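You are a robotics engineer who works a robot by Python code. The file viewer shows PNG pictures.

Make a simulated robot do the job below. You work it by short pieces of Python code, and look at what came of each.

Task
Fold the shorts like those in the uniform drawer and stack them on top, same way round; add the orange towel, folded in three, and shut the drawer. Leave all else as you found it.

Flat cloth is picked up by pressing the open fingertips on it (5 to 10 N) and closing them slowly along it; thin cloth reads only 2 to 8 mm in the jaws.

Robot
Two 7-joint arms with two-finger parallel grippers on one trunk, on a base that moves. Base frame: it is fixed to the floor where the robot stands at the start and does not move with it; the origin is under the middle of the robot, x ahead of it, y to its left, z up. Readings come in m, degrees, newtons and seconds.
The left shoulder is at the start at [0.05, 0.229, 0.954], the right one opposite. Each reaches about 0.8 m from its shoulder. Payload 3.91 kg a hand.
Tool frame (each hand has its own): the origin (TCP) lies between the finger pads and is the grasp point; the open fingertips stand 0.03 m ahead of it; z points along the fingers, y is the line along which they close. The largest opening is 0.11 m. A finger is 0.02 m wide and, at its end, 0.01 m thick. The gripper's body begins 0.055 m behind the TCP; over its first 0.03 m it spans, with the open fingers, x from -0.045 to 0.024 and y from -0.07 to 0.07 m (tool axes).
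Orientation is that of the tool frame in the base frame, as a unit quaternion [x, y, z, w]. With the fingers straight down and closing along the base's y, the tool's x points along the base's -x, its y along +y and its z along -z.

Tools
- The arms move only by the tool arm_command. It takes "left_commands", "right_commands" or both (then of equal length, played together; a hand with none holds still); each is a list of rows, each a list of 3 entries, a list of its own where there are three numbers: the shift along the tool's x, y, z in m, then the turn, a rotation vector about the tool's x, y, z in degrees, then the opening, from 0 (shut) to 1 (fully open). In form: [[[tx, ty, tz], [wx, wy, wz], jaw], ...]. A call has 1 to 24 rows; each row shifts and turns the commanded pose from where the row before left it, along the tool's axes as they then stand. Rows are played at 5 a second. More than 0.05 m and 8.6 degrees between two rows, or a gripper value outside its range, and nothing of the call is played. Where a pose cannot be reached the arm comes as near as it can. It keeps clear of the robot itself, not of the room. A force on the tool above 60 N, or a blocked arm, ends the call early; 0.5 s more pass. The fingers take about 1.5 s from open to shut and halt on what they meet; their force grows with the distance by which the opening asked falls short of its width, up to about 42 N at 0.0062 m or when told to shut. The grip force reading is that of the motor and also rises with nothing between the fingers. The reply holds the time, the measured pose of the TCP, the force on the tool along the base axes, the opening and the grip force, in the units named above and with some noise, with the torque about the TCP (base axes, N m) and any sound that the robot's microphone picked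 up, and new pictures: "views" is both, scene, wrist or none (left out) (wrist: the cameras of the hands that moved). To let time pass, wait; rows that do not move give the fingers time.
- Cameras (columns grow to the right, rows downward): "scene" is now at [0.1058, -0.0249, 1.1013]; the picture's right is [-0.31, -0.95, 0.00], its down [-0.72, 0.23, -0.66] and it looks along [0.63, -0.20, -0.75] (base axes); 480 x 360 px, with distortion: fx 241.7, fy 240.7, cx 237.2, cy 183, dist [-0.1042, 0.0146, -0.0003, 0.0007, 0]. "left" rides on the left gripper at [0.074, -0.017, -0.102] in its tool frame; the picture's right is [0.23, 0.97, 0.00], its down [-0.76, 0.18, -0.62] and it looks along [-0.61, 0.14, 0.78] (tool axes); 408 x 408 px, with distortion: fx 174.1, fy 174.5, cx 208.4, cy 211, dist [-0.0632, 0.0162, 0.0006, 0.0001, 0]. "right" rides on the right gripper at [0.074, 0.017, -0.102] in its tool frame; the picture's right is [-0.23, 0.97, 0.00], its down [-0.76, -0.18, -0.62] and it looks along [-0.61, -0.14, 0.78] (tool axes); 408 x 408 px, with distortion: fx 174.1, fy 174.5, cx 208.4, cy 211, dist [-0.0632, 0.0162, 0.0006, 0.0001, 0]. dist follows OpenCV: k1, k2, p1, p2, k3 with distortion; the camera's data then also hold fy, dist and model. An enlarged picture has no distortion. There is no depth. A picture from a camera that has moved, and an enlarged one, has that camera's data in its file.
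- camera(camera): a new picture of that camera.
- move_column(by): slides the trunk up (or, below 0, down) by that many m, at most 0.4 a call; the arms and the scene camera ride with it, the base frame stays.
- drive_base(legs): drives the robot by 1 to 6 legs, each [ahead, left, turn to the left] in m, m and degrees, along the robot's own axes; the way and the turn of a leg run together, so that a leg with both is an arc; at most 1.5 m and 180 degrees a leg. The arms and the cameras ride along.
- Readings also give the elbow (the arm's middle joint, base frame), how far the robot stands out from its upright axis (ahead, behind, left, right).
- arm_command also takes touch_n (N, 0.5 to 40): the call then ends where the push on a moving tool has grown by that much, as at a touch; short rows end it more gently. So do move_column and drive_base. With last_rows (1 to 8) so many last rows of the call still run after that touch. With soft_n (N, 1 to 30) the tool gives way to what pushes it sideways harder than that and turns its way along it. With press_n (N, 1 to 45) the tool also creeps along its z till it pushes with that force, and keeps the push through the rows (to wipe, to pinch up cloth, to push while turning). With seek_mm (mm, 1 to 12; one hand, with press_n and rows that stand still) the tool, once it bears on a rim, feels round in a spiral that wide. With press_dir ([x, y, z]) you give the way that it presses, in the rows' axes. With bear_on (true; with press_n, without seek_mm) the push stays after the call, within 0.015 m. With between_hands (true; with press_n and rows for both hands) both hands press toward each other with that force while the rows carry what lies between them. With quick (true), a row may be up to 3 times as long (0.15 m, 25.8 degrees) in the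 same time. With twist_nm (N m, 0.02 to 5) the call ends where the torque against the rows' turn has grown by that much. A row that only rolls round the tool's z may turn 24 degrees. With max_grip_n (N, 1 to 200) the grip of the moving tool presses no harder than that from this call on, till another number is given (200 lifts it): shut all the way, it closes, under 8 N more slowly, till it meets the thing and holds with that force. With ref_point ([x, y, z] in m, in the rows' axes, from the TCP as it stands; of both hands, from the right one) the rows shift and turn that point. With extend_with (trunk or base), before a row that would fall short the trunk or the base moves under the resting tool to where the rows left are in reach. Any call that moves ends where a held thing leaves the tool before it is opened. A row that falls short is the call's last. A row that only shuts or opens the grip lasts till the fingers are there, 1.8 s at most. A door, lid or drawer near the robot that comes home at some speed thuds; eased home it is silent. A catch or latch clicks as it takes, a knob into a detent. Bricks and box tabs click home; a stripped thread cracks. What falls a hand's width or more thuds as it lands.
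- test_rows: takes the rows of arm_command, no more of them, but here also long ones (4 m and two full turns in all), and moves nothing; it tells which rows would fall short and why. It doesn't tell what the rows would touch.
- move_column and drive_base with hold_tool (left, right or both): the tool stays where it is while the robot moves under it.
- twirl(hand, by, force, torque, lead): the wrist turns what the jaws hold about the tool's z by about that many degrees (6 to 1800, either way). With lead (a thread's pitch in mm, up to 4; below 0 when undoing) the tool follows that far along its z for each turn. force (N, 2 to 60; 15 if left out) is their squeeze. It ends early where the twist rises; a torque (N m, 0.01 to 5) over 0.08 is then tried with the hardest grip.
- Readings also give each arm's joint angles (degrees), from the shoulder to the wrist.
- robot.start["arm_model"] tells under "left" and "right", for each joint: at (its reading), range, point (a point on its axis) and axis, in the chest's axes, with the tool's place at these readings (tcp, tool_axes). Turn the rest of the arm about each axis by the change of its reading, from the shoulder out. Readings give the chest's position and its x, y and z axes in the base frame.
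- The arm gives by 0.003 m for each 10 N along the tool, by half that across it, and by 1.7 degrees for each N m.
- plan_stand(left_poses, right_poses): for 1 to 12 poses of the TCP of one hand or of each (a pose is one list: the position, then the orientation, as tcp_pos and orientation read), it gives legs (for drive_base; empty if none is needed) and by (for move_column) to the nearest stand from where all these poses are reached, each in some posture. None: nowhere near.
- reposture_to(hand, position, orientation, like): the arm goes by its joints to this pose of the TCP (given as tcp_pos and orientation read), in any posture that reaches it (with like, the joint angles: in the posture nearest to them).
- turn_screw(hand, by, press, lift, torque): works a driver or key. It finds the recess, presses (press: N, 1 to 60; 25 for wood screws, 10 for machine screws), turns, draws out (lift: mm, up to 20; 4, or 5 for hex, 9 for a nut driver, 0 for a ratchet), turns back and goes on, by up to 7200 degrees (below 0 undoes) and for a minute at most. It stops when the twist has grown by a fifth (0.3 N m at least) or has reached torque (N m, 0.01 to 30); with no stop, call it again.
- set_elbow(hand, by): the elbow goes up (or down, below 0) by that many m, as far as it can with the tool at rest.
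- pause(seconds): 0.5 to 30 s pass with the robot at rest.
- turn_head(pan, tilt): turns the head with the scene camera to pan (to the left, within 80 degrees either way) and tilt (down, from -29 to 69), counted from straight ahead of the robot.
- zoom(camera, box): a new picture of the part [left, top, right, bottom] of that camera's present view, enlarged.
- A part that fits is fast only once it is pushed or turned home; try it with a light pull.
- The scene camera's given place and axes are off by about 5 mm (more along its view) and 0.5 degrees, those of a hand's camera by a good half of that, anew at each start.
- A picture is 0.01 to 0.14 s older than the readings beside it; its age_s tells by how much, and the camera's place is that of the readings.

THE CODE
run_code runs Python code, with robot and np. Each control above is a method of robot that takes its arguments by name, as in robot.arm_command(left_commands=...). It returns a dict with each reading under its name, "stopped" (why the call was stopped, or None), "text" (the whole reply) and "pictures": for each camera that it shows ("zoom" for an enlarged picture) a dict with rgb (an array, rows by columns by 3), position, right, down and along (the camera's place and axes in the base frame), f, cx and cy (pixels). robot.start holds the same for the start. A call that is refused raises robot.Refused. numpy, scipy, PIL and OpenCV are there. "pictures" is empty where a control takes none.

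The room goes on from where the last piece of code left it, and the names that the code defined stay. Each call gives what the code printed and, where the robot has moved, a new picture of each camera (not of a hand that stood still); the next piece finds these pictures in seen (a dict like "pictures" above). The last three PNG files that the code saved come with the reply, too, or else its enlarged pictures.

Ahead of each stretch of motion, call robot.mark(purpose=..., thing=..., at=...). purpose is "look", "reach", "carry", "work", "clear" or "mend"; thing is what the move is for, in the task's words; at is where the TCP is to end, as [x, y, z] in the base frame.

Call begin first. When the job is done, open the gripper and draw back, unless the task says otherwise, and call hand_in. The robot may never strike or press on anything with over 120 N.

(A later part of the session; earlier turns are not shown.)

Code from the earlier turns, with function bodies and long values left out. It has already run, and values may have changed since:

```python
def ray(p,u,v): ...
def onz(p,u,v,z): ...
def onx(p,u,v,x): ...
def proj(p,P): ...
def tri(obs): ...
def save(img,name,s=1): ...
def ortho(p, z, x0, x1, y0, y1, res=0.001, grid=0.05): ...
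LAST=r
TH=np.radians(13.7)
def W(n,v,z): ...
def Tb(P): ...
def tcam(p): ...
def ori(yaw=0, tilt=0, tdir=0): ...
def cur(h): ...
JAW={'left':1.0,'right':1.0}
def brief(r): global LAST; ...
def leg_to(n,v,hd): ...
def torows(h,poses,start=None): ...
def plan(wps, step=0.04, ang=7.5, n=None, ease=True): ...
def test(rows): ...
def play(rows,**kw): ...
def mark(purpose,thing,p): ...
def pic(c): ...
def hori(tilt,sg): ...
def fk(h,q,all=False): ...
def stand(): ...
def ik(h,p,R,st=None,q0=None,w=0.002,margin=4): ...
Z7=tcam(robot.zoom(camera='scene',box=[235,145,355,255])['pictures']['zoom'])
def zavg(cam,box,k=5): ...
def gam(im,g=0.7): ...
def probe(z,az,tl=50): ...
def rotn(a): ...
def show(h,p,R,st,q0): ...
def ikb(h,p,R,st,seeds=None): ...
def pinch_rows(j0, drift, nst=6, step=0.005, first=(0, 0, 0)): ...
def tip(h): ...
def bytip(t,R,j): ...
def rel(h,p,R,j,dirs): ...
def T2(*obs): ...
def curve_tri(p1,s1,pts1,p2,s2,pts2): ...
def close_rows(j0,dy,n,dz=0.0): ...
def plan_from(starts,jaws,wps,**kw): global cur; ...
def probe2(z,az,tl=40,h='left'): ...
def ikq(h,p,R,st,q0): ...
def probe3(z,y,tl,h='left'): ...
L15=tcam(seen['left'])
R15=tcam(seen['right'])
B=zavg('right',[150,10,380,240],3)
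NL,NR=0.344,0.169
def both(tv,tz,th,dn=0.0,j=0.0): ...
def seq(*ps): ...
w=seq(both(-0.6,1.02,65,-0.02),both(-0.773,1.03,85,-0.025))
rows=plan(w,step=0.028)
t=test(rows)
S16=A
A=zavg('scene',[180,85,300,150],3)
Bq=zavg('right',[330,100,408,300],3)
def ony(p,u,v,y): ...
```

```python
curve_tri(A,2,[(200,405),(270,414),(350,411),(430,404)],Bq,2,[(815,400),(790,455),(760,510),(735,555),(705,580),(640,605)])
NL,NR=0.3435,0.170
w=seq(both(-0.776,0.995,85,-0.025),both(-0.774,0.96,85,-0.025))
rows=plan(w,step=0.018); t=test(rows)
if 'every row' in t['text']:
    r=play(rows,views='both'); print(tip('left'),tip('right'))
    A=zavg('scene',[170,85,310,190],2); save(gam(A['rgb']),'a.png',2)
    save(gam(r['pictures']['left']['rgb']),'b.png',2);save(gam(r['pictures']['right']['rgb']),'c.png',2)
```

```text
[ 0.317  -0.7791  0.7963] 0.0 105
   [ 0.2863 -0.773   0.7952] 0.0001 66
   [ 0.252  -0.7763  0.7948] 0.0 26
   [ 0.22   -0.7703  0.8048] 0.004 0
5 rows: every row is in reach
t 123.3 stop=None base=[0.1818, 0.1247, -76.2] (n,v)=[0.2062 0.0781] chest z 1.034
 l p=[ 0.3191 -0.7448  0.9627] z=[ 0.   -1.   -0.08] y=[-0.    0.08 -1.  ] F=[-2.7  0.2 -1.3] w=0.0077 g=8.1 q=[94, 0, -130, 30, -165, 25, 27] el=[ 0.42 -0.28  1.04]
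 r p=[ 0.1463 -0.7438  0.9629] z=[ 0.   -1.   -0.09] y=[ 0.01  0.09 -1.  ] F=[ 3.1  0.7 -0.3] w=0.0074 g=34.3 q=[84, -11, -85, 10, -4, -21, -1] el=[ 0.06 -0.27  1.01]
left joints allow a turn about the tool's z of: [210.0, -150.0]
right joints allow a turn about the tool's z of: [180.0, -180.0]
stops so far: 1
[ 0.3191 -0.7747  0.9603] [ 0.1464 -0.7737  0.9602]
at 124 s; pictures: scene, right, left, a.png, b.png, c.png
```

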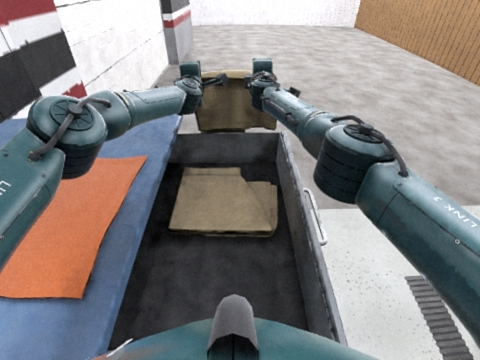

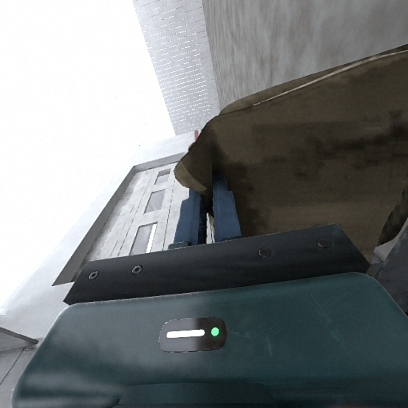

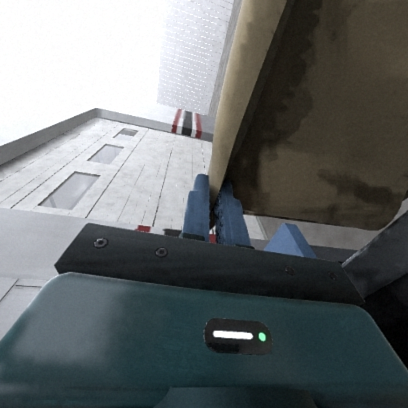

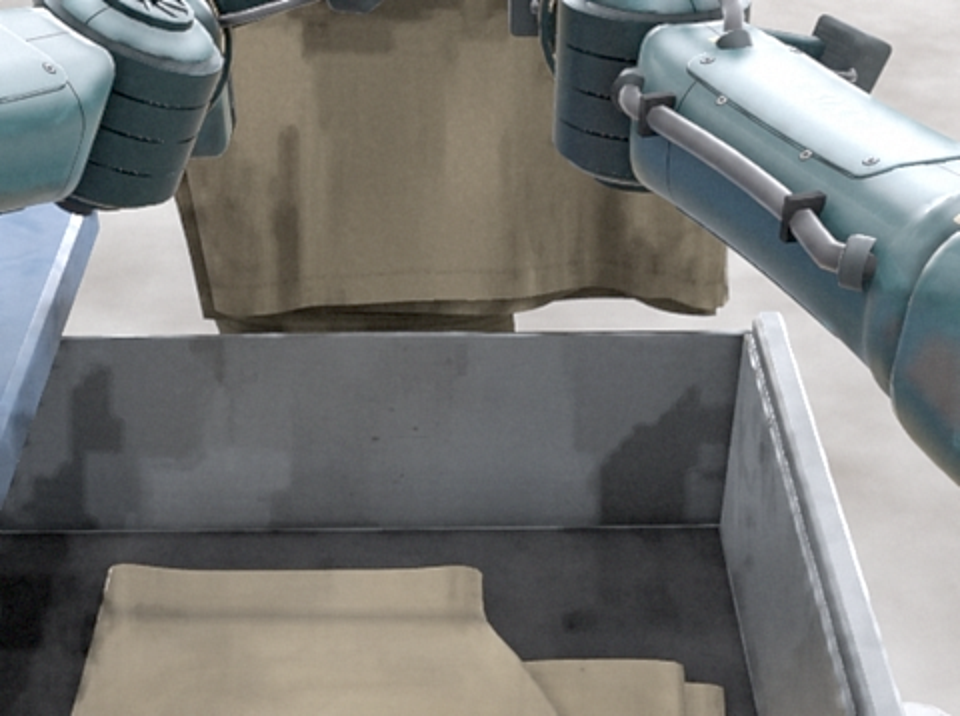

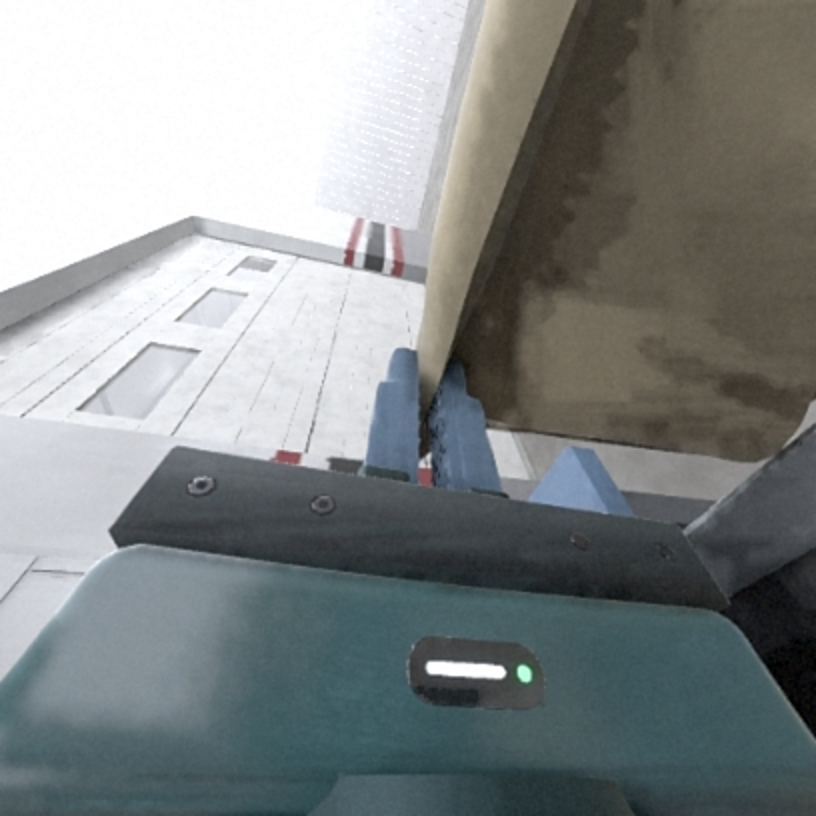

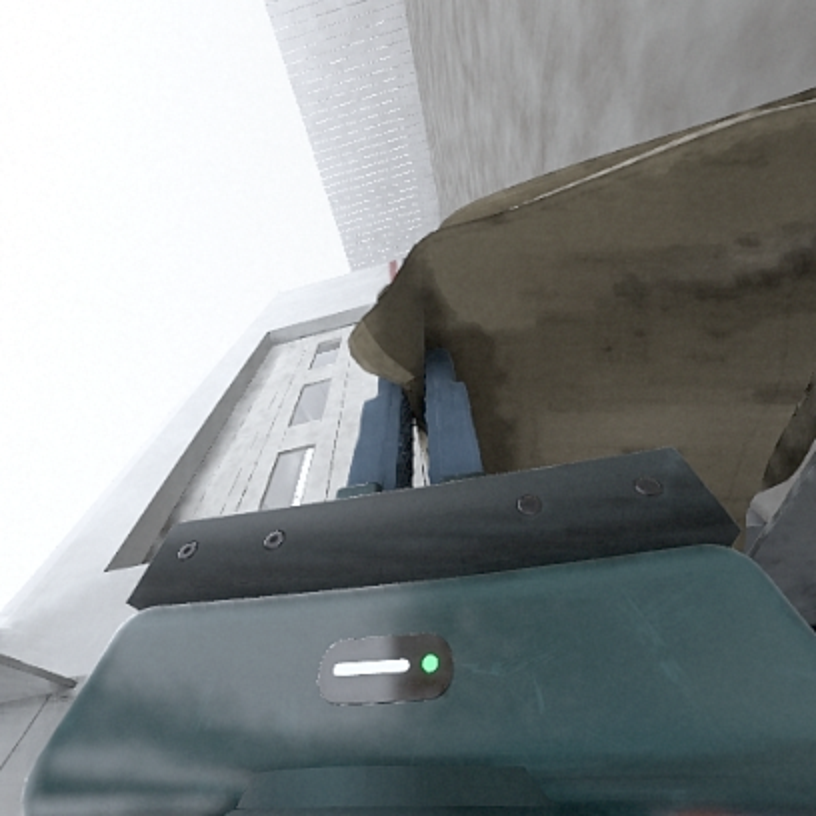

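```python
A=zavg('scene',[185,100,295,150],3); save(gam(A['rgb']),'a.png',2)
Bq=zavg('right',[330,100,408,300],3); save(gam(Bq['rgb']),'b.png',2)
Cq=zavg('left',[300,100,408,300],3); save(gam(Cq['rgb']),'c.png',2)
NL,NR=0.3425,0.171
w=seq(both(-0.735,0.955,80,-0.015),both(-0.69,0.895,72,0),both(-0.665,0.85,66,0),both(-0.60,0.825,60,0),both(-0.53,0.785,52,0),both(-0.47,0.735,45,0),both(-0.448,0.715,42,0))
rows=plan(w,step=0.022); t=test(rows)
```

```text
20 rows: every row is in reach
at 124 s; pictures: scene, a.png, b.png, c.png
```

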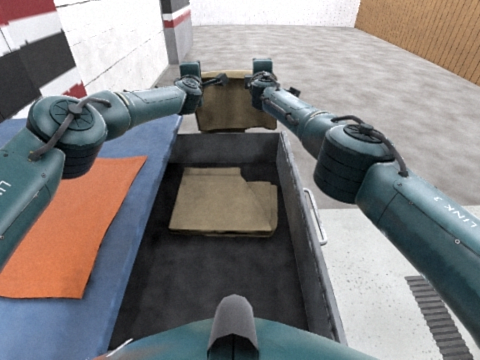

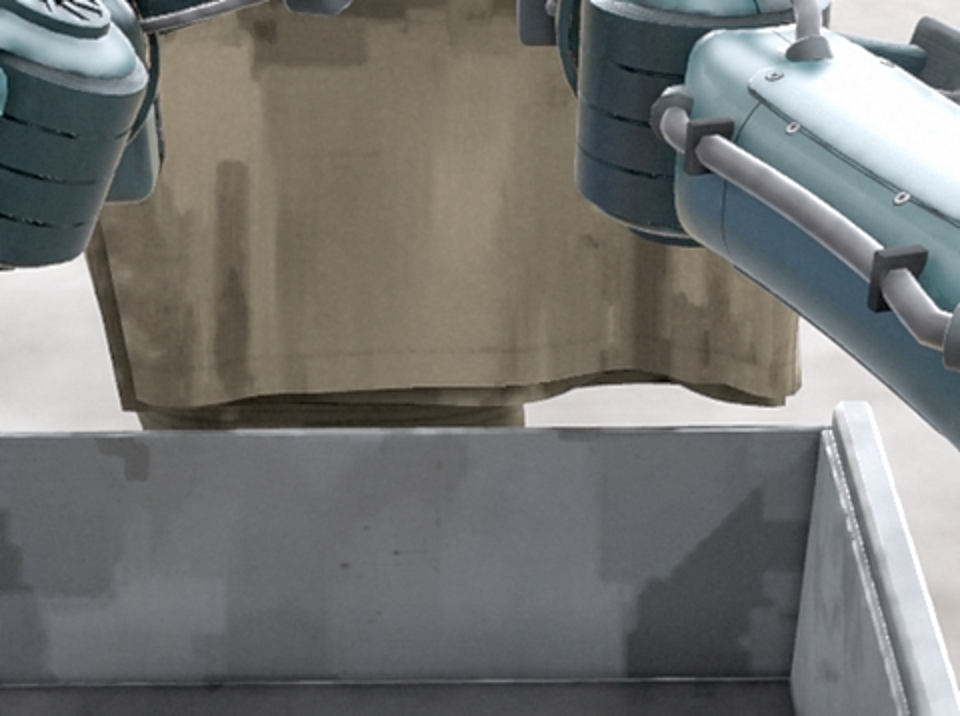

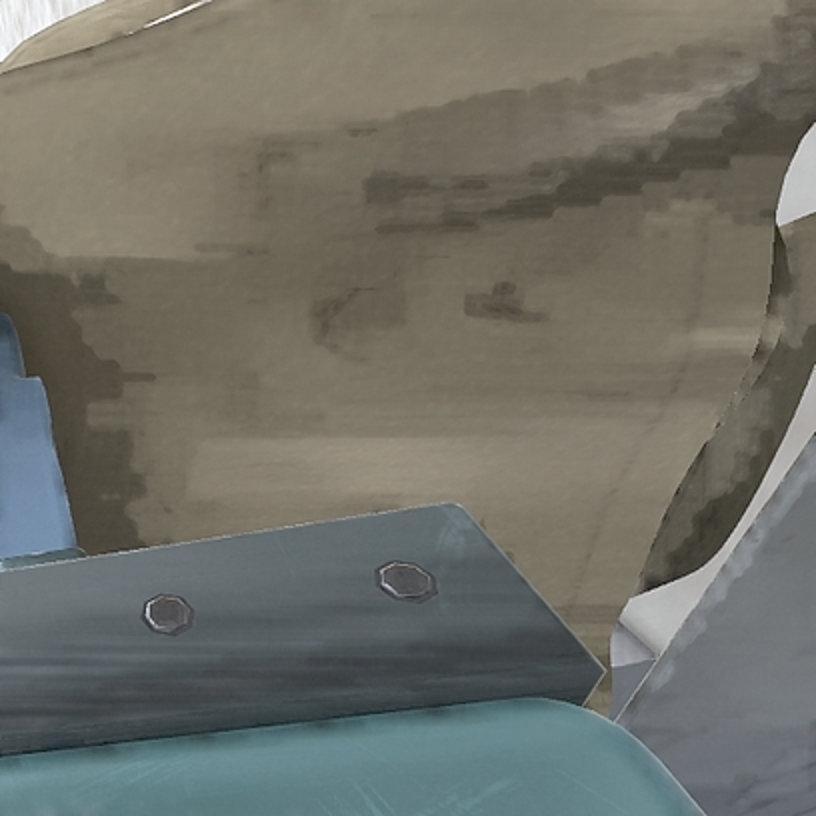

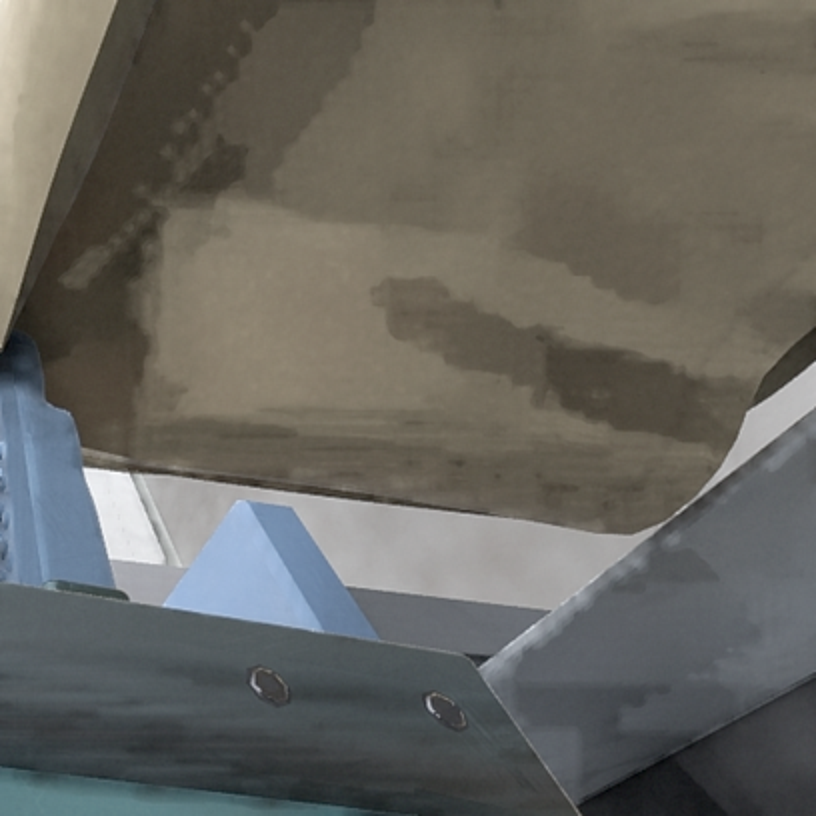

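```python
print('table corner',tri([(L15,142,99),(Cq,243/2,501/2)]),'edge',onz(L15,190,131,0.821),onz(L15,300,217,0.821),onz(L15,360,268,0.821))
w=seq(both(-0.735,0.958,80,-0.015),both(-0.70,0.90,73,-0.003),both(-0.68,0.852,68,-0.002),both(-0.62,0.836,62,-0.002),both(-0.55,0.802,55,-0.002),both(-0.505,0.770,49,-0.002))
rows=plan(w,step=0.017); t=test(rows)
if 'every row' in t['text']:
    mark('carry','shorts to the stack in the uniform drawer',(0.169,-0.43,0.738))
    r=play(rows,views='both'); print(tip('left'),tip('right'))
    A=zavg('scene',[140,100,330,260],2); save(gam(A['rgb']),'a.png',2)
    save(gam(r['pictures']['left']['rgb']),'b.png',2);save(gam(r['pictures']['right']['rgb']),'c.png',2)
```

```text
table corner (array([ 0.3962, -0.8298,  0.8155]), [0.0005967418100177884, 0.0005967418100180057]) edge [ 0.388  -0.6181  0.821 ] [ 0.3926 -0.3458  0.821 ] [ 0.3969 -0.2444  0.821 ]
22 rows: every row is in reach
t 128.8 stop=None base=[0.1818, 0.1247, -76.2] (n,v)=[0.2062 0.0781] chest z 1.034
 l p=[ 0.3393 -0.4813  0.7901] z=[ 0.   -0.76 -0.65] y=[-0.    0.65 -0.76] F=[-0.3 -0.5 -1. ] w=0.0074 g=7.5 q=[100, 30, -126, 106, -148, 58, 16] el=[ 0.58 -0.24  1.07]
 r p=[ 0.1689 -0.4845  0.7881] z=[-0.01 -0.76 -0.65] y=[ 0.01  0.65 -0.76] F=[0.1 0.2 0. ] w=0.0070 g=33.4 q=[65, 20, -82, 97, 19, -79, -11] el=[-0.11 -0.24  0.91]
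left joints allow a turn about the tool's z of: [210.0, -200.0]
right joints allow a turn about the tool's z of: [190.0, -210.0]
stops so far: 1
[ 0.3393 -0.504   0.7705] [ 0.1687 -0.5072  0.7685]
at 129 s; pictures: scene, right, left, a.png, b.png, c.png
```

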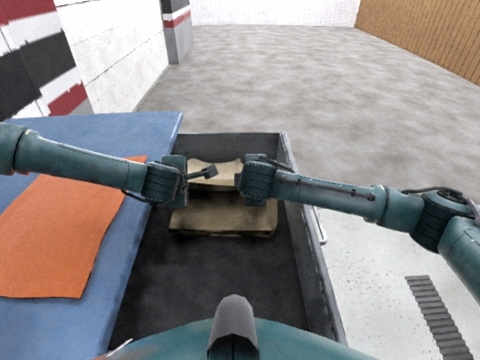

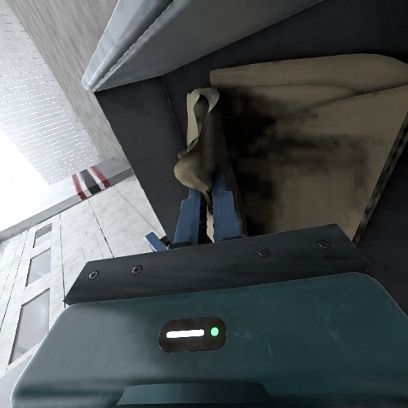

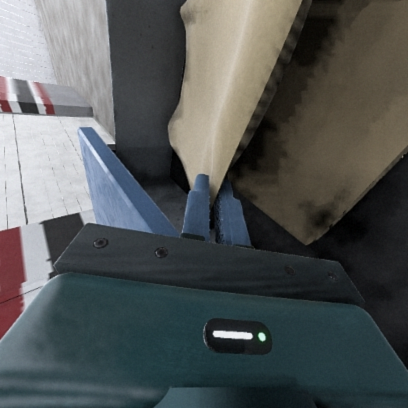

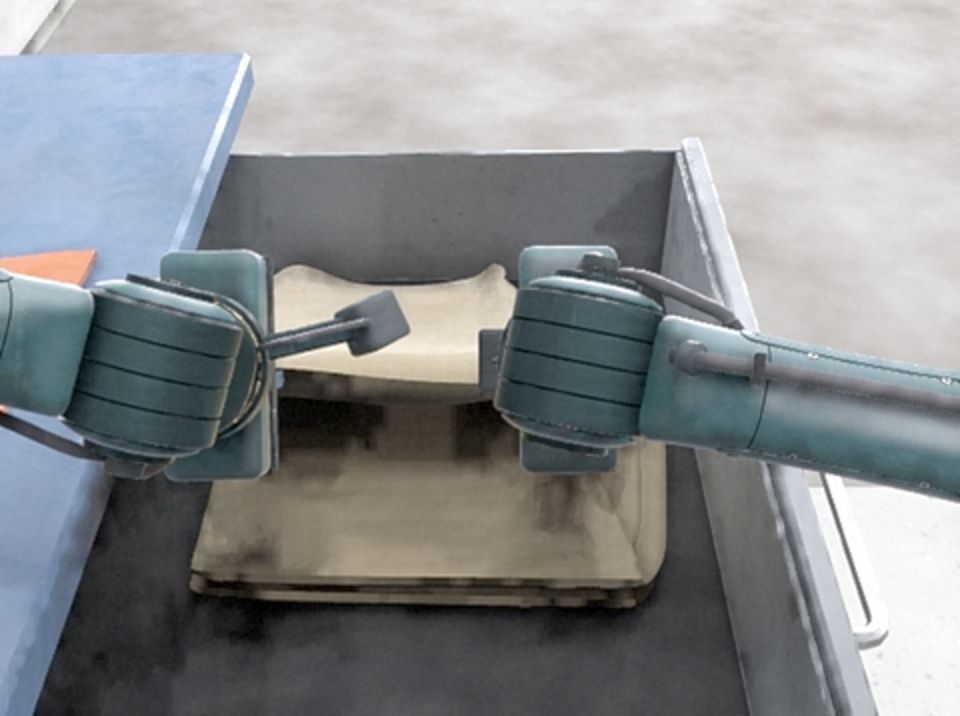

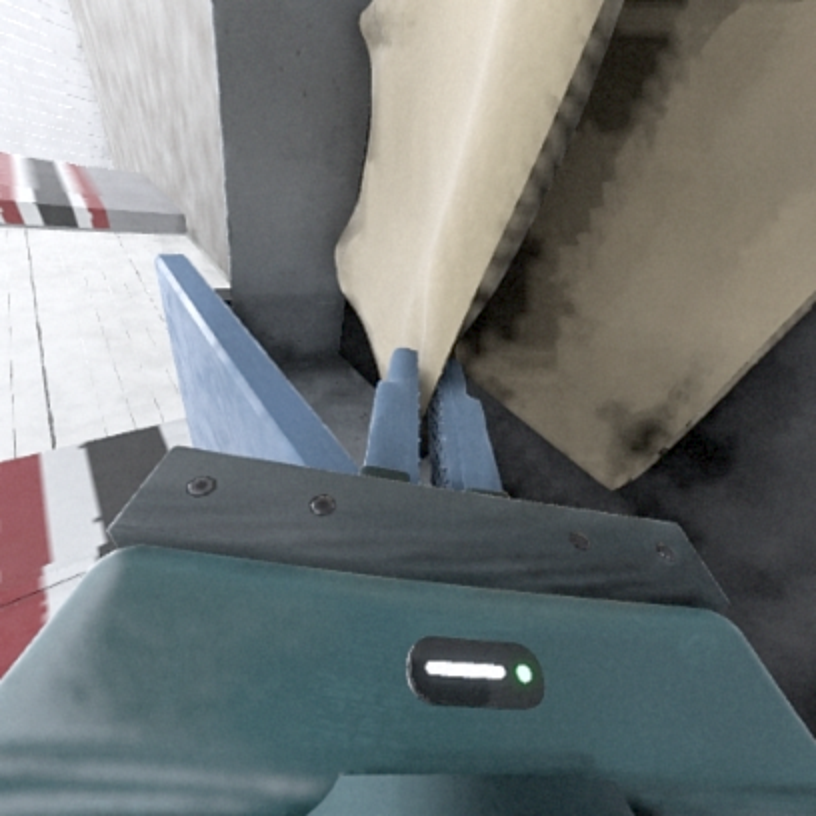

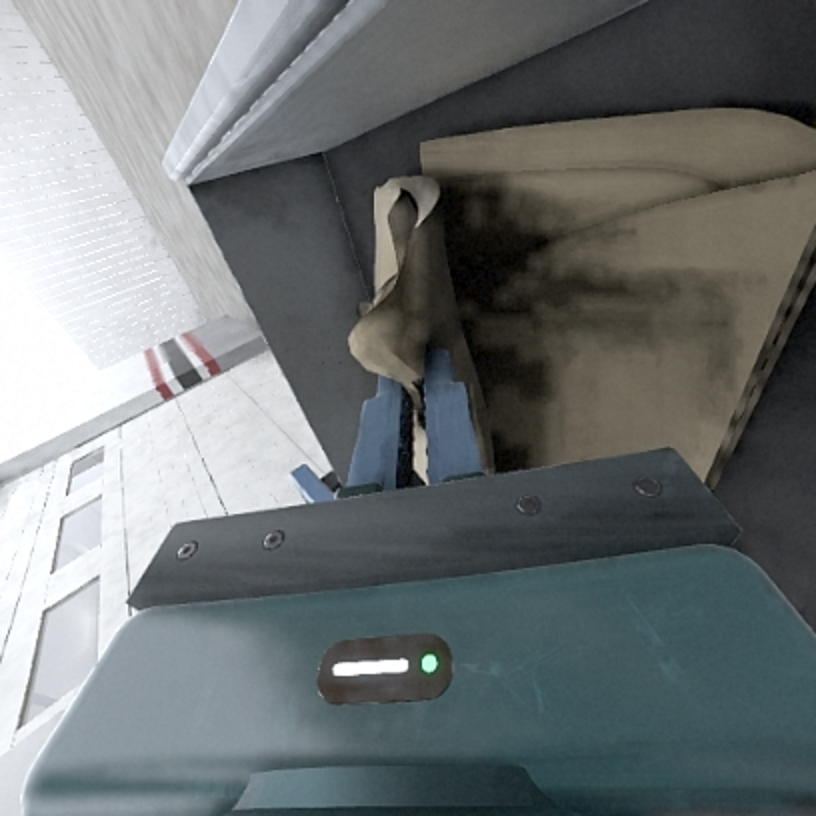

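```python
Bq=zavg('right',[160,65,260,205],3); save(gam(Bq['rgb'],0.6),'a.png',2)
R17=pic('right'); L17=pic('left'); S17=pic('scene')
print('waist corners',tri([(A,292/2,266/2),(L17,337/2,262/2)]),tri([(A,500/2,266/2),(L17,362/2,18/2)]))
print('hem corner at z',onz(R17,385/2,185/2,0.69),onz(R17,385/2,185/2,0.71),onz(R17,437/2,185/2,0.69))
print('stack far corner by left cam',onz(L17,613/2,490/2,0.687),onz(L17,480/2,385/2,0.687))
print(tip('left'),tip('right'),JAW)
```

```text
waist corners (array([ 0.3757, -0.7545,  0.6608]), [0.0026680236240670925, 0.0026680236240671684]) (array([ 0.1963, -0.7349,  0.6742]), [0.0032631857372065086, 0.0032631857372064197])
hem corner at z [ 0.1061 -0.6073  0.69  ] [ 0.1047 -0.5796  0.71  ] [ 0.1112 -0.5604  0.69  ]
stack far corner by left cam [ 0.3807 -0.4174  0.687 ] [ 0.3783 -0.5191  0.687 ]
[ 0.3393 -0.504   0.7705] [ 0.1687 -0.5072  0.7685] {'left': 0.0, 'right': 0.0}
at 129 s; pictures: a.png
```

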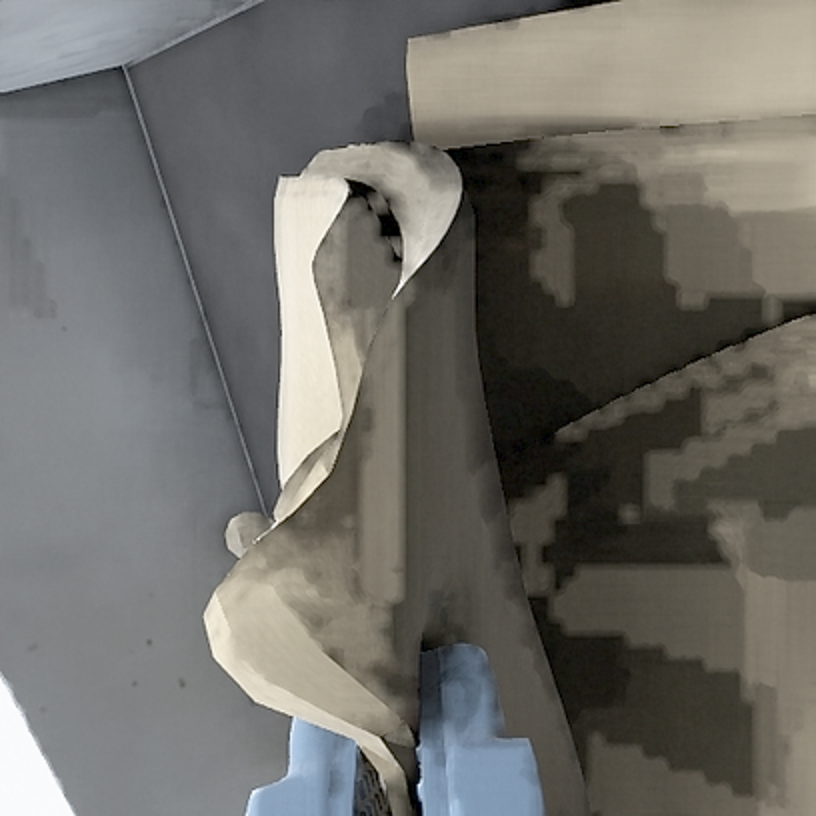

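```python
NL,NR=0.3385,0.1675
w=seq(both(-0.47,0.742,46),both(-0.446,0.716,44))
rows=plan(w,step=0.012); t=test(rows)
if 'every row' in t['text']:
    r=play(rows,touch_n=5,views='both'); print(tip('left'),tip('right'))
    A=zavg('scene',[140,100,330,260],2); save(gam(A['rgb']),'a.png',2)
    save(gam(r['pictures']['left']['rgb']),'b.png',2);save(gam(r['pictures']['right']['rgb']),'c.png',2)
```

```text
8 rows: every row is in reach
t 133.0 stop=None base=[0.1818, 0.1247, -76.2] (n,v)=[0.2062 0.0781] chest z 1.033
 l p=[ 0.3381 -0.4255  0.7378] z=[ 0.   -0.69 -0.72] y=[-0.    0.72 -0.69] F=[ 0.1 -0.6 -0.6] w=0.0074 g=7.8 q=[95, 31, -128, 112, -151, 62, 21] el=[ 0.58 -0.24  1.05]
 r p=[ 0.1676 -0.425   0.7376] z=[-0.   -0.7  -0.72] y=[-0.    0.72 -0.7 ] F=[-0.  -0.1  0.4] w=0.0070 g=33.2 q=[59, 22, -85, 104, 17, -83, -7] el=[-0.12 -0.22  0.88]
left joints allow a turn about the tool's z of: [210.0, -190.0]
right joints allow a turn about the tool's z of: [190.0, -220.0]
stops so far: 1
[ 0.3381 -0.4462  0.7161] [ 0.1675 -0.4459  0.7161]
at 133 s; pictures: scene, right, left, a.png, b.png, c.png
```

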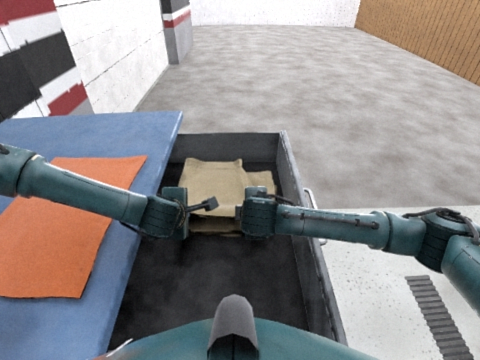

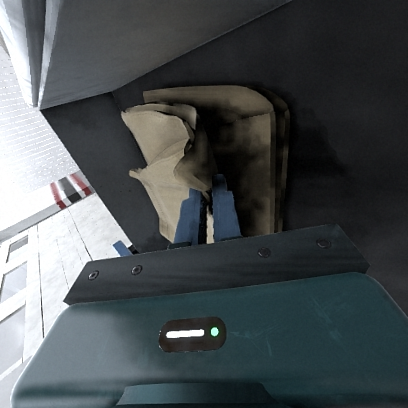

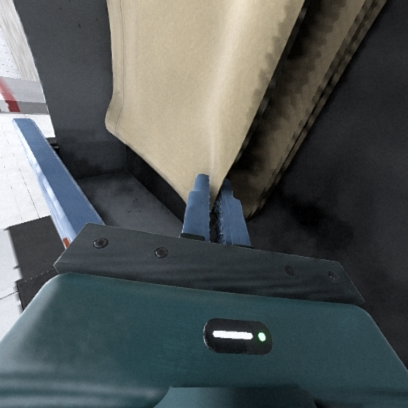

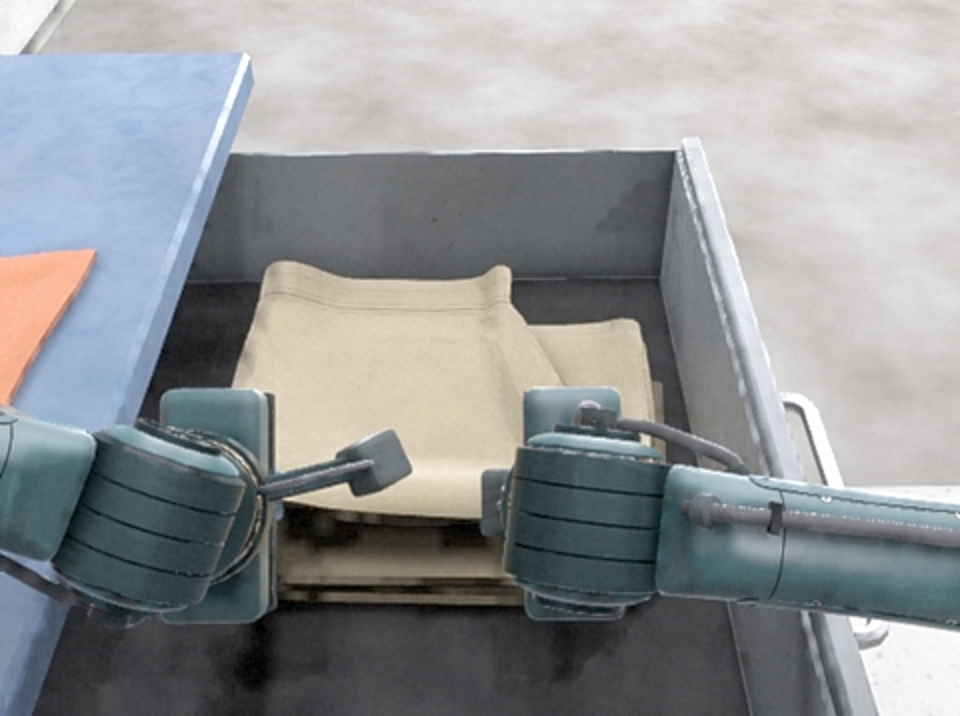

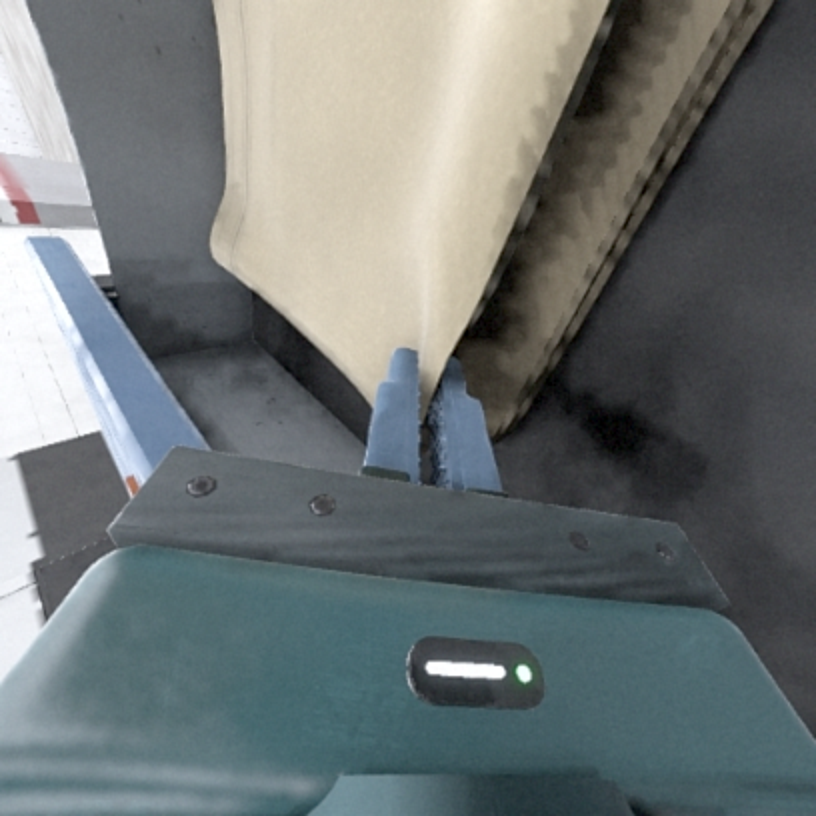

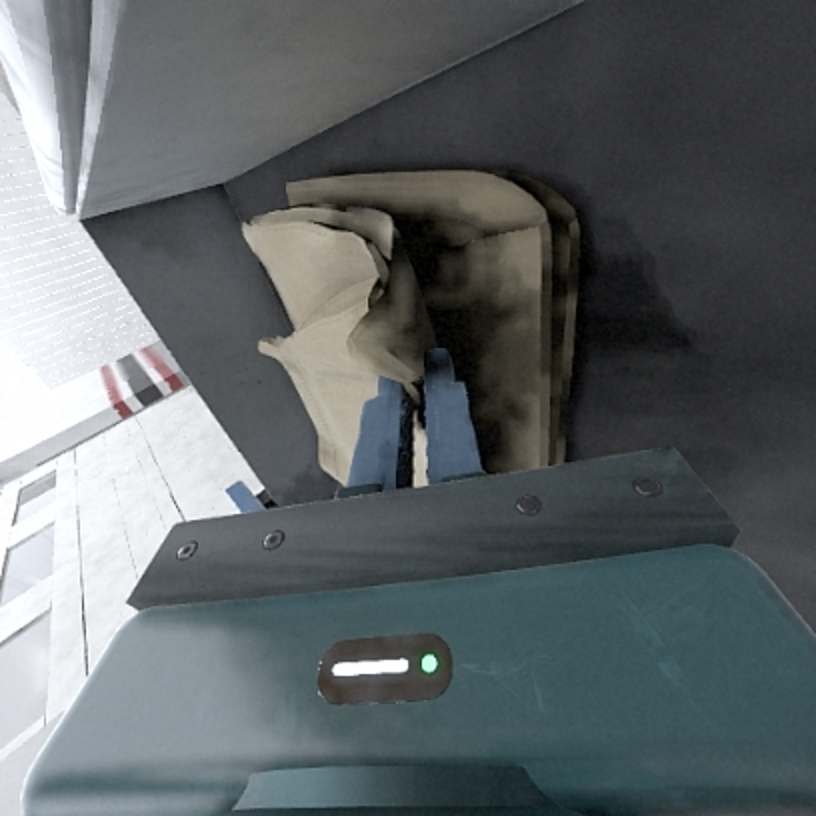

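```python
R18=pic('right'); L18=pic('left')
print('waist far corner',tri([(A,272/2,262/2),(L18,212/2,250/2)]))
print('waist near corner',tri([(A,503/2,266/2),(R18,259/2,345/2)]))
print('hem corner',tri([(A,634/2,319/2),(R18,243/2,225/2)]))
print('waist mid',onz(A,400/2,280/2,0.70),'crease',onz(A,400/2,516/2,0.73))
```

```text
waist far corner (array([ 0.3772, -0.7189,  0.6944]), [0.003731092388325787, 0.003731092388325804])
waist near corner (array([ 0.1993, -0.6838,  0.7111]), [0.004574832492947383, 0.00457483249294738])
hem corner (array([ 0.101 , -0.6511,  0.6864]), [0.0050633551699437365, 0.005063355169943723])
waist mid [ 0.2756 -0.6858  0.7   ] crease [ 0.2569 -0.4235  0.73  ]
at 133 s; pictures: none, as the robot has not moved
```

```python
w=seq(both(-0.440,0.712,44),both(-0.435,0.710,44),both(-0.435,0.710,44,0,0.13),both(-0.433,0.711,44,0,0.26),both(-0.423,0.716,44,0,0.26),both(-0.408,0.727,44,0,0.26),both(-0.39,0.745,44,0,0.26))
r0={h:torows(h,w[h]) for h in w}
# rise to the poses that will hover over the towel's near edge once I have turned
Rup=rotn(-25)*ori(-15)
wl=[bytip([0.332,-0.37,0.81],rotn(-40)*ori(0),0.3),bytip([0.335,-0.40,0.97],Rup,0.36)]
wr=[bytip([0.167,-0.365,0.81],rotn(-40)*ori(0),0.3),bytip([0.15,-0.345,0.97],Rup,0.36)]
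r1=plan_from({h:w[h][-1][:2] for h in w},{'left':0.26,'right':0.26},{'left':wl,'right':wr},step=0.035,ease=False)
rows={h:r0[h]+r1[h] for h in r0}; t=test(rows)
if 'every row' in t['text']:
    mark('clear','shorts on the stack',wr[-1][0])
    r=play(rows,views='both'); print(tip('left'),tip('right'))
    A=zavg('scene',[140,120,320,260],3); save(gam(A['rgb']),'a.png',2)
    save(gam(r['pictures']['left']['rgb']),'b.png',2);save(gam(r['pictures']['right']['rgb']),'c.png',2)
```

```text
14 rows: every row is in reach
t 136.7 stop=None base=[0.1818, 0.1247, -76.2] (n,v)=[0.2062 0.0781] chest z 1.033
 l p=[ 0.3349 -0.3873  0.9969] z=[-0.   -0.42 -0.91] y=[ 0.26  0.87 -0.41] F=[ 0.1  0.3 -0.2] w=0.0384 g=0.2 q=[128, 37, -109, 112, -84, 76, -33] el=[ 0.61 -0.18  1.19]
 r p=[ 0.1491 -0.333   0.9973] z=[ 0.   -0.42 -0.91] y=[ 0.26  0.88 -0.41] F=[0.1 0.5 0.4] w=0.0403 g=0.0 q=[99, 25, -72, 116, 81, -106, 12] el=[-0.14 -0.25  1.08]
left joints allow a turn about the tool's z of: [140.0, -220.0]
right joints allow a turn about the tool's z of: [160.0, -180.0]
stops so far: 1
[ 0.3348 -0.4001  0.9697] [ 0.1492 -0.3456  0.9701]
at 137 s; pictures: scene, right, left, a.png, b.png, c.png
```

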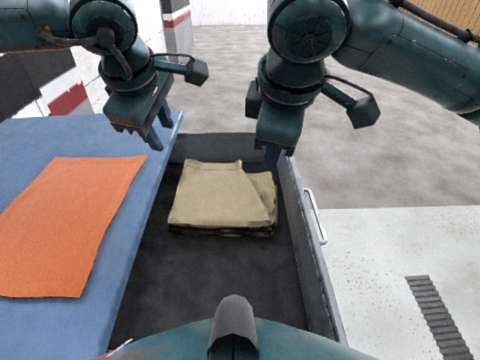

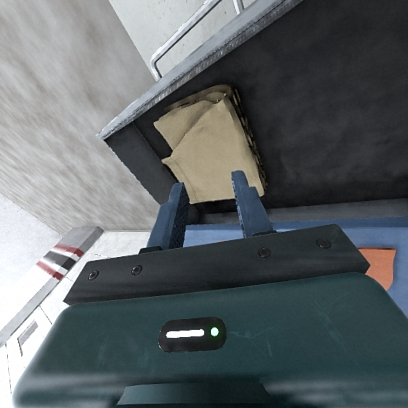

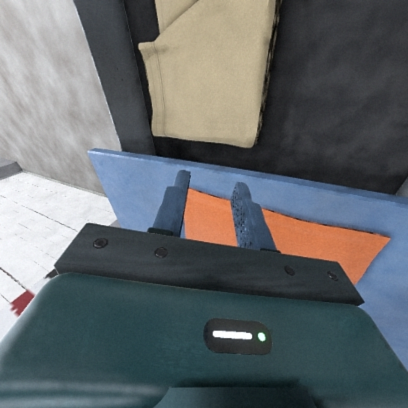

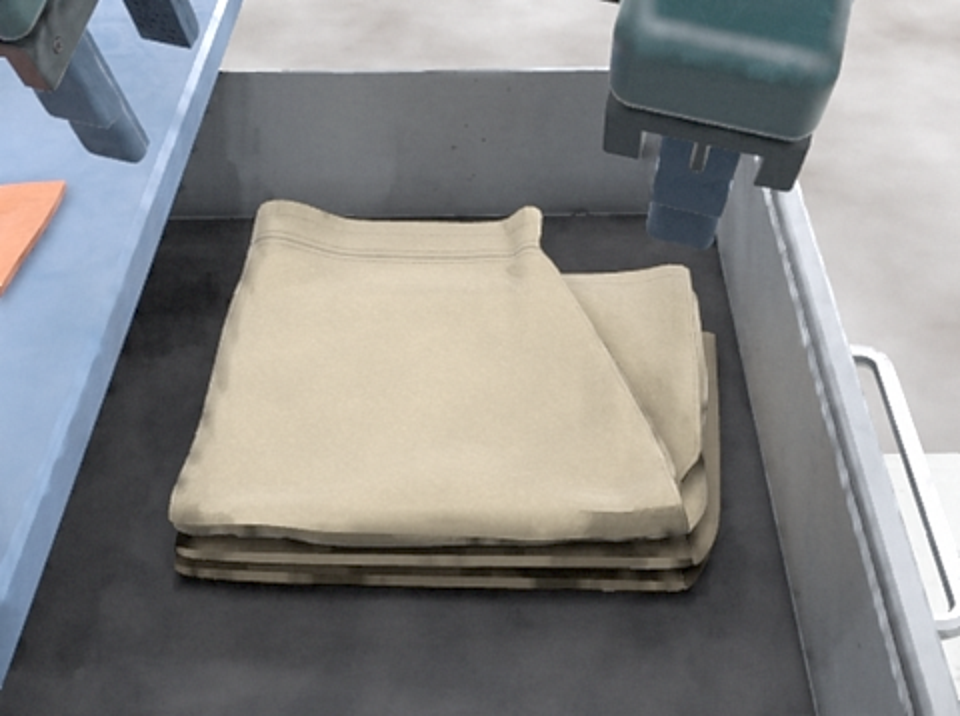

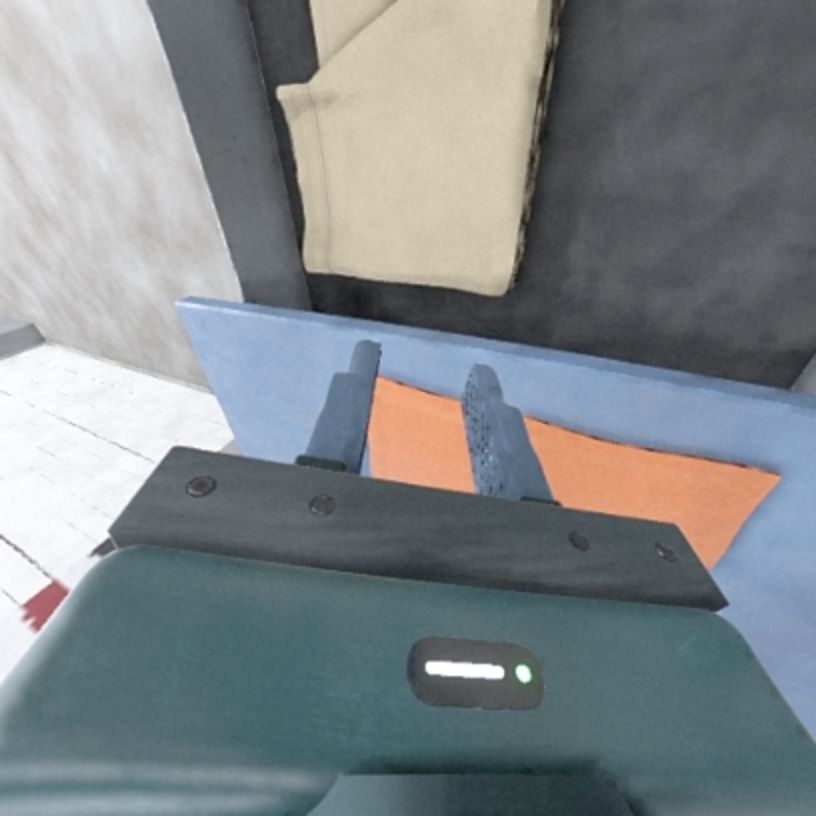

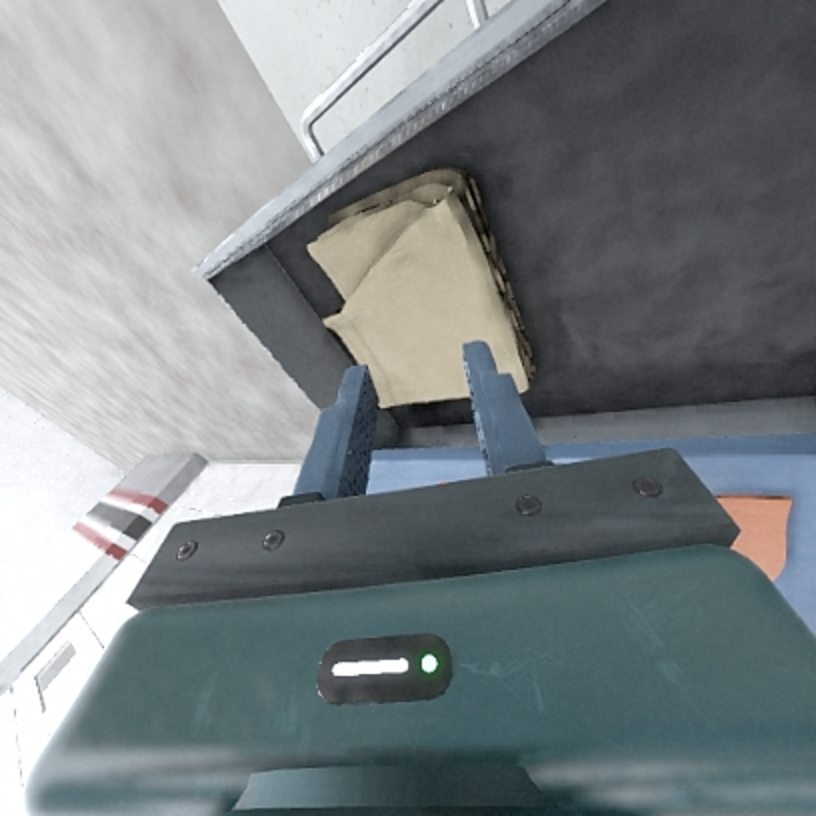

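```python
S19=A; L19=tcam(r['pictures']['left']); R19=tcam(r['pictures']['right']); S19f=tcam(r['pictures']['scene'])
print('fold far',tri([(S19,172/2,515/2),(L19,505/2,293/2)]),'fold near',tri([(S19,686/2,520/2),(R19,450/2,192/2)]))
print('waist near',tri([(S19,533/2,207/2),(L19,278/2,88/2),(R19,324/2,321/2)]),'waist far',tri([(S19,262/2,203/2),(L19,305/2,270/2)]))
print('hem',tri([(S19,686/2,267/2),(R19,307/2,247/2)]))
print('towel near corner',tri([(L19,781/2,477/2),(R19,792/2,498/2),(S19f,79,298)]),onz(L19,781/2,477/2,0.823),onz(L19,378/2,378/2,0.823))
save(ortho(L19,0.708,0.0,0.45,-0.8,-0.35,res=0.0006,grid=0.02),'a.png')
for s in ((0.18,0.175,1.06,-50),(0.18,0.175,1.10,-50),(0.18,0.17,1.08,-55)):
    print(s)
    for nm,nl,nr,tv,tz,ro in (('P1',0.69,0.49,-0.195,0.822,0),('drag',0.66,0.46,0.065,0.83,-10),('mid',0.66,0.46,-0.03,0.92,15),('f1',0.66,0.46,-0.125,0.84,45),('P2',0.66,0.46,-0.26,0.822,0),('f2',0.66,0.46,-0.06,0.845,-45)):
        o=[]
        for h,n in (('left',nl),('right',nr)):
            R=rotn(ro)*ori(0,15,0)
            q,e,a,el=ikq(h,bytip([n,tv,tz],R,0)[0],R,s,[90,10,-90,70,-100,80,-80] if h=='left' else [80,0,-85,80,80,-90,40]); o.append('%s e=%.3f el=%s'%(q.round(0),e,el.round(2)))
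        print('  ',nm,*o)
```

```text
fold far (array([ 0.3798, -0.4169,  0.7159]), [0.0010548030634641129, 0.0010548030634640031]) fold near (array([ 0.1237, -0.4038,  0.7284]), [8.866262389469094e-05, 8.866262389460739e-05])
waist near (array([ 0.1966, -0.6597,  0.725 ]), [0.0018163879462797894, 0.002133024582786156, 0.0037546486235118773]) waist far (array([ 0.3812, -0.6976,  0.7023]), [0.0009338882188094622, 0.000933888218809619])
hem (array([ 0.1034, -0.5975,  0.7277]), [0.0003727398536497311, 0.0003727398536497395])
towel near corner (array([ 0.4495, -0.1708,  0.8277]), [0.0028701732347275423, 0.0038646149882121373, 0.001647873490745792]) [ 0.4541 -0.1704  0.823 ] [ 0.4483 -0.5179  0.823 ]
(0.18, 0.175, 1.06, -50)
   P1 [  90.   18.  -96.   64. -102.   87.  -84.] e=0.000 el=[0.64 0.1  1.06] [ 80.  22. -82.  96.  75. -81.  24.] e=0.000 el=[ 0.15 -0.3   1.01]
   drag [  88.   74.  -93.  132. -111.   83.  -69.] e=0.000 el=[0.68 0.39 1.06] [ 83. -13. -90. 110.  66. -98.  70.] e=0.000 el=[ 0.3  -0.18  1.02]
   mid [103.  38. -95.  98. -90. 110. -75.] e=0.000 el=[0.68 0.2  1.11] [ 82.  13. -70. 111.  88. -88.  48.] e=0.000 el=[ 0.19 -0.28  1.03]
   f1 [  93.  -11. -140.   26.  -67.  113. -110.] e=0.000 el=[0.53 0.01 1.06] [ 61.  26. -61.  91. 105. -82.  13.] e=0.000 el=[ 0.11 -0.28  0.93]
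   P2 [  89.    2.  -95.   41. -102.   86.  -90.] e=0.000 el=[0.58 0.04 1.05] [ 80.  30. -81.  94.  78. -80.  13.] e=0.000 el=[ 0.11 -0.31  1.01]
   f2 [  74.   71.  -87.  129. -138.   51.  -50.] e=0.000 el=[0.68 0.38 1.03] [  93.  -13. -104.  109.   59. -113.   64.] e=0.000 el=[ 0.3  -0.18  1.07]
(0.18, 0.175, 1.1, -50)
   P1 [  87.   18.  -97.   63. -104.   83.  -83.] e=0.000 el=[0.64 0.1  1.08] [ 77.  22. -86.  95.  72. -77.  23.] e=0.000 el=[ 0.15 -0.29  1.04]
   drag [  84.   73.  -97.  131. -118.   78.  -67.] e=0.000 el=[0.68 0.39 1.09] [ 78. -13. -95. 109.  61. -96.  70.] e=0.000 el=[ 0.29 -0.18  1.04]
   mid [ 99.  38. -97.  99. -93. 106. -73.] e=0.000 el=[0.69 0.2  1.14] [ 78.  14. -74. 112.  84. -85.  47.] e=0.000 el=[ 0.19 -0.28  1.04]
   f1 [  85.  -12. -131.   17.  -79.  113. -112.] e=0.000 el=[0.52 0.   1.06] [ 57.  26. -63.  88. 103. -79.   9.] e=0.000 el=[ 0.1  -0.28  0.95]
   P2 [  85.    1.  -96.   39. -103.   82.  -90.] e=0.000 el=[0.57 0.04 1.07] [ 77.  30. -84.  93.  75. -76.  13.] e=0.000 el=[ 0.11 -0.31  1.04]
   f2 [  67.   69.  -87.  127. -146.   48.  -47.] e=0.000 el=[0.68 0.38 1.05] [  88.  -14. -109.  107.   54. -110.   65.] e=0.000 el=[ 0.3  -0.18  1.09]
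(0.18, 0.17, 1.08, -55)
   P1 [  89.   28.  -97.   73. -104.   85.  -79.] e=0.000 el=[0.66 0.1  1.07] [ 79.  14. -85.  91.  74. -79.  21.] e=0.000 el=[ 0.15 -0.28  1.02]
   drag [  85.   83.  -95.  136. -115.   80.  -68.] e=0.000 el=[0.68 0.39 1.07] [ 81. -18. -93. 106.  64. -96.  67.] e=0.000 el=[ 0.28 -0.17  1.03]
   mid [101.  47. -96. 105. -91. 109. -71.] e=0.000 el=[0.7  0.2  1.12] [ 81.   7. -73. 107.  86. -87.  45.] e=0.000 el=[ 0.18 -0.27  1.04]
   f1 [  93.    4. -125.   44.  -78.  113.  -98.] e=0.000 el=[0.58 0.01 1.09] [ 60.  18. -64.  85. 103. -82.   9.] e=0.000 el=[ 0.11 -0.27  0.94]
   P2 [  88.   13.  -96.   54. -103.   85.  -83.] e=0.000 el=[0.61 0.04 1.07] [ 79.  22. -83.  89.  77. -78.  11.] e=0.000 el=[ 0.1  -0.3   1.02]
   f2 [  74.   79.  -92.  133. -145.   48.  -44.] e=0.000 el=[0.69 0.37 1.06] [  91.  -18. -106.  105.   56. -109.   62.] e=0.000 el=[ 0.28 -0.17  1.08]
at 137 s; pictures: a.png
```

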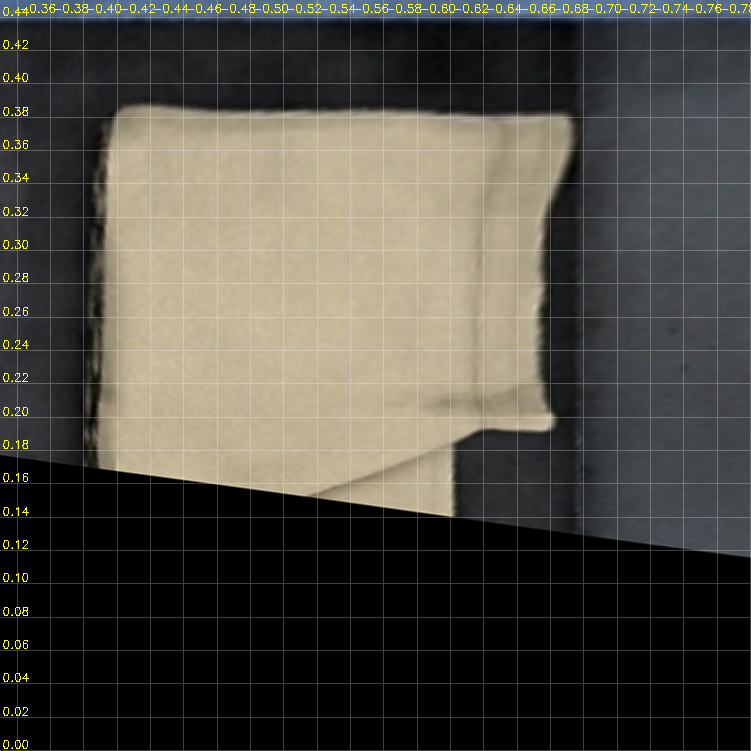

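```python
def legs_through(pts):
    global LAST
    keep=LAST; out=[]
    try:
        for n,v,hd in pts:
            out.append(leg_to(n,v,hd)); LAST=dict(LAST); LAST['robot x, y, heading']=[*W(n,v,0)[:2],hd+np.degrees(TH)]
    finally: LAST=keep
    return out
legs=legs_through([(0.18,0.15,-80),(0.175,0.18,-51)]); print(legs)
mark('reach','orange towel',(0.49,-0.195,0.86))
r=brief(robot.drive_base(legs=legs)); print(tip('left'),tip('right'),stand())
save(r['pictures']['scene']['rgb'],'a.png',2)
```

```text
[[-0.07402078332137461, -0.01975491946134946, 9.900000000000006], [-0.029688191805139905, 0.007975855398154529, 29.000000000000004]]
t 139.4 stop=None base=[0.1276, 0.2193, -37.5] (n,v)=[0.1759 0.1828] chest z 1.033
 l p=[ 0.5688 -0.0991  0.9972] z=[ 0.26 -0.33 -0.91] y=[-0.34  0.84 -0.41] F=[-0.   0.2  0.1] w=0.0384 g=0.0 q=[128, 37, -109, 112, -84, 76, -33] el=[0.65 0.24 1.19]
 r p=[ 0.3904 -0.1737  0.9975] z=[ 0.27 -0.32 -0.91] y=[-0.35  0.84 -0.41] F=[0.2 0.5 0. ] w=0.0403 g=0.0 q=[99, 25, -72, 116, 81, -106, 12] el=[ 0.12 -0.29  1.08]
stops so far: 1
[ 0.5767 -0.1091  0.97  ] [ 0.3984 -0.1834  0.9703] (np.float64(0.17411453675225447), np.float64(0.18265986995382383), np.float64(1.0333), np.float64(-51.2))
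at 139 s; pictures: scene, right, left, a.png
```

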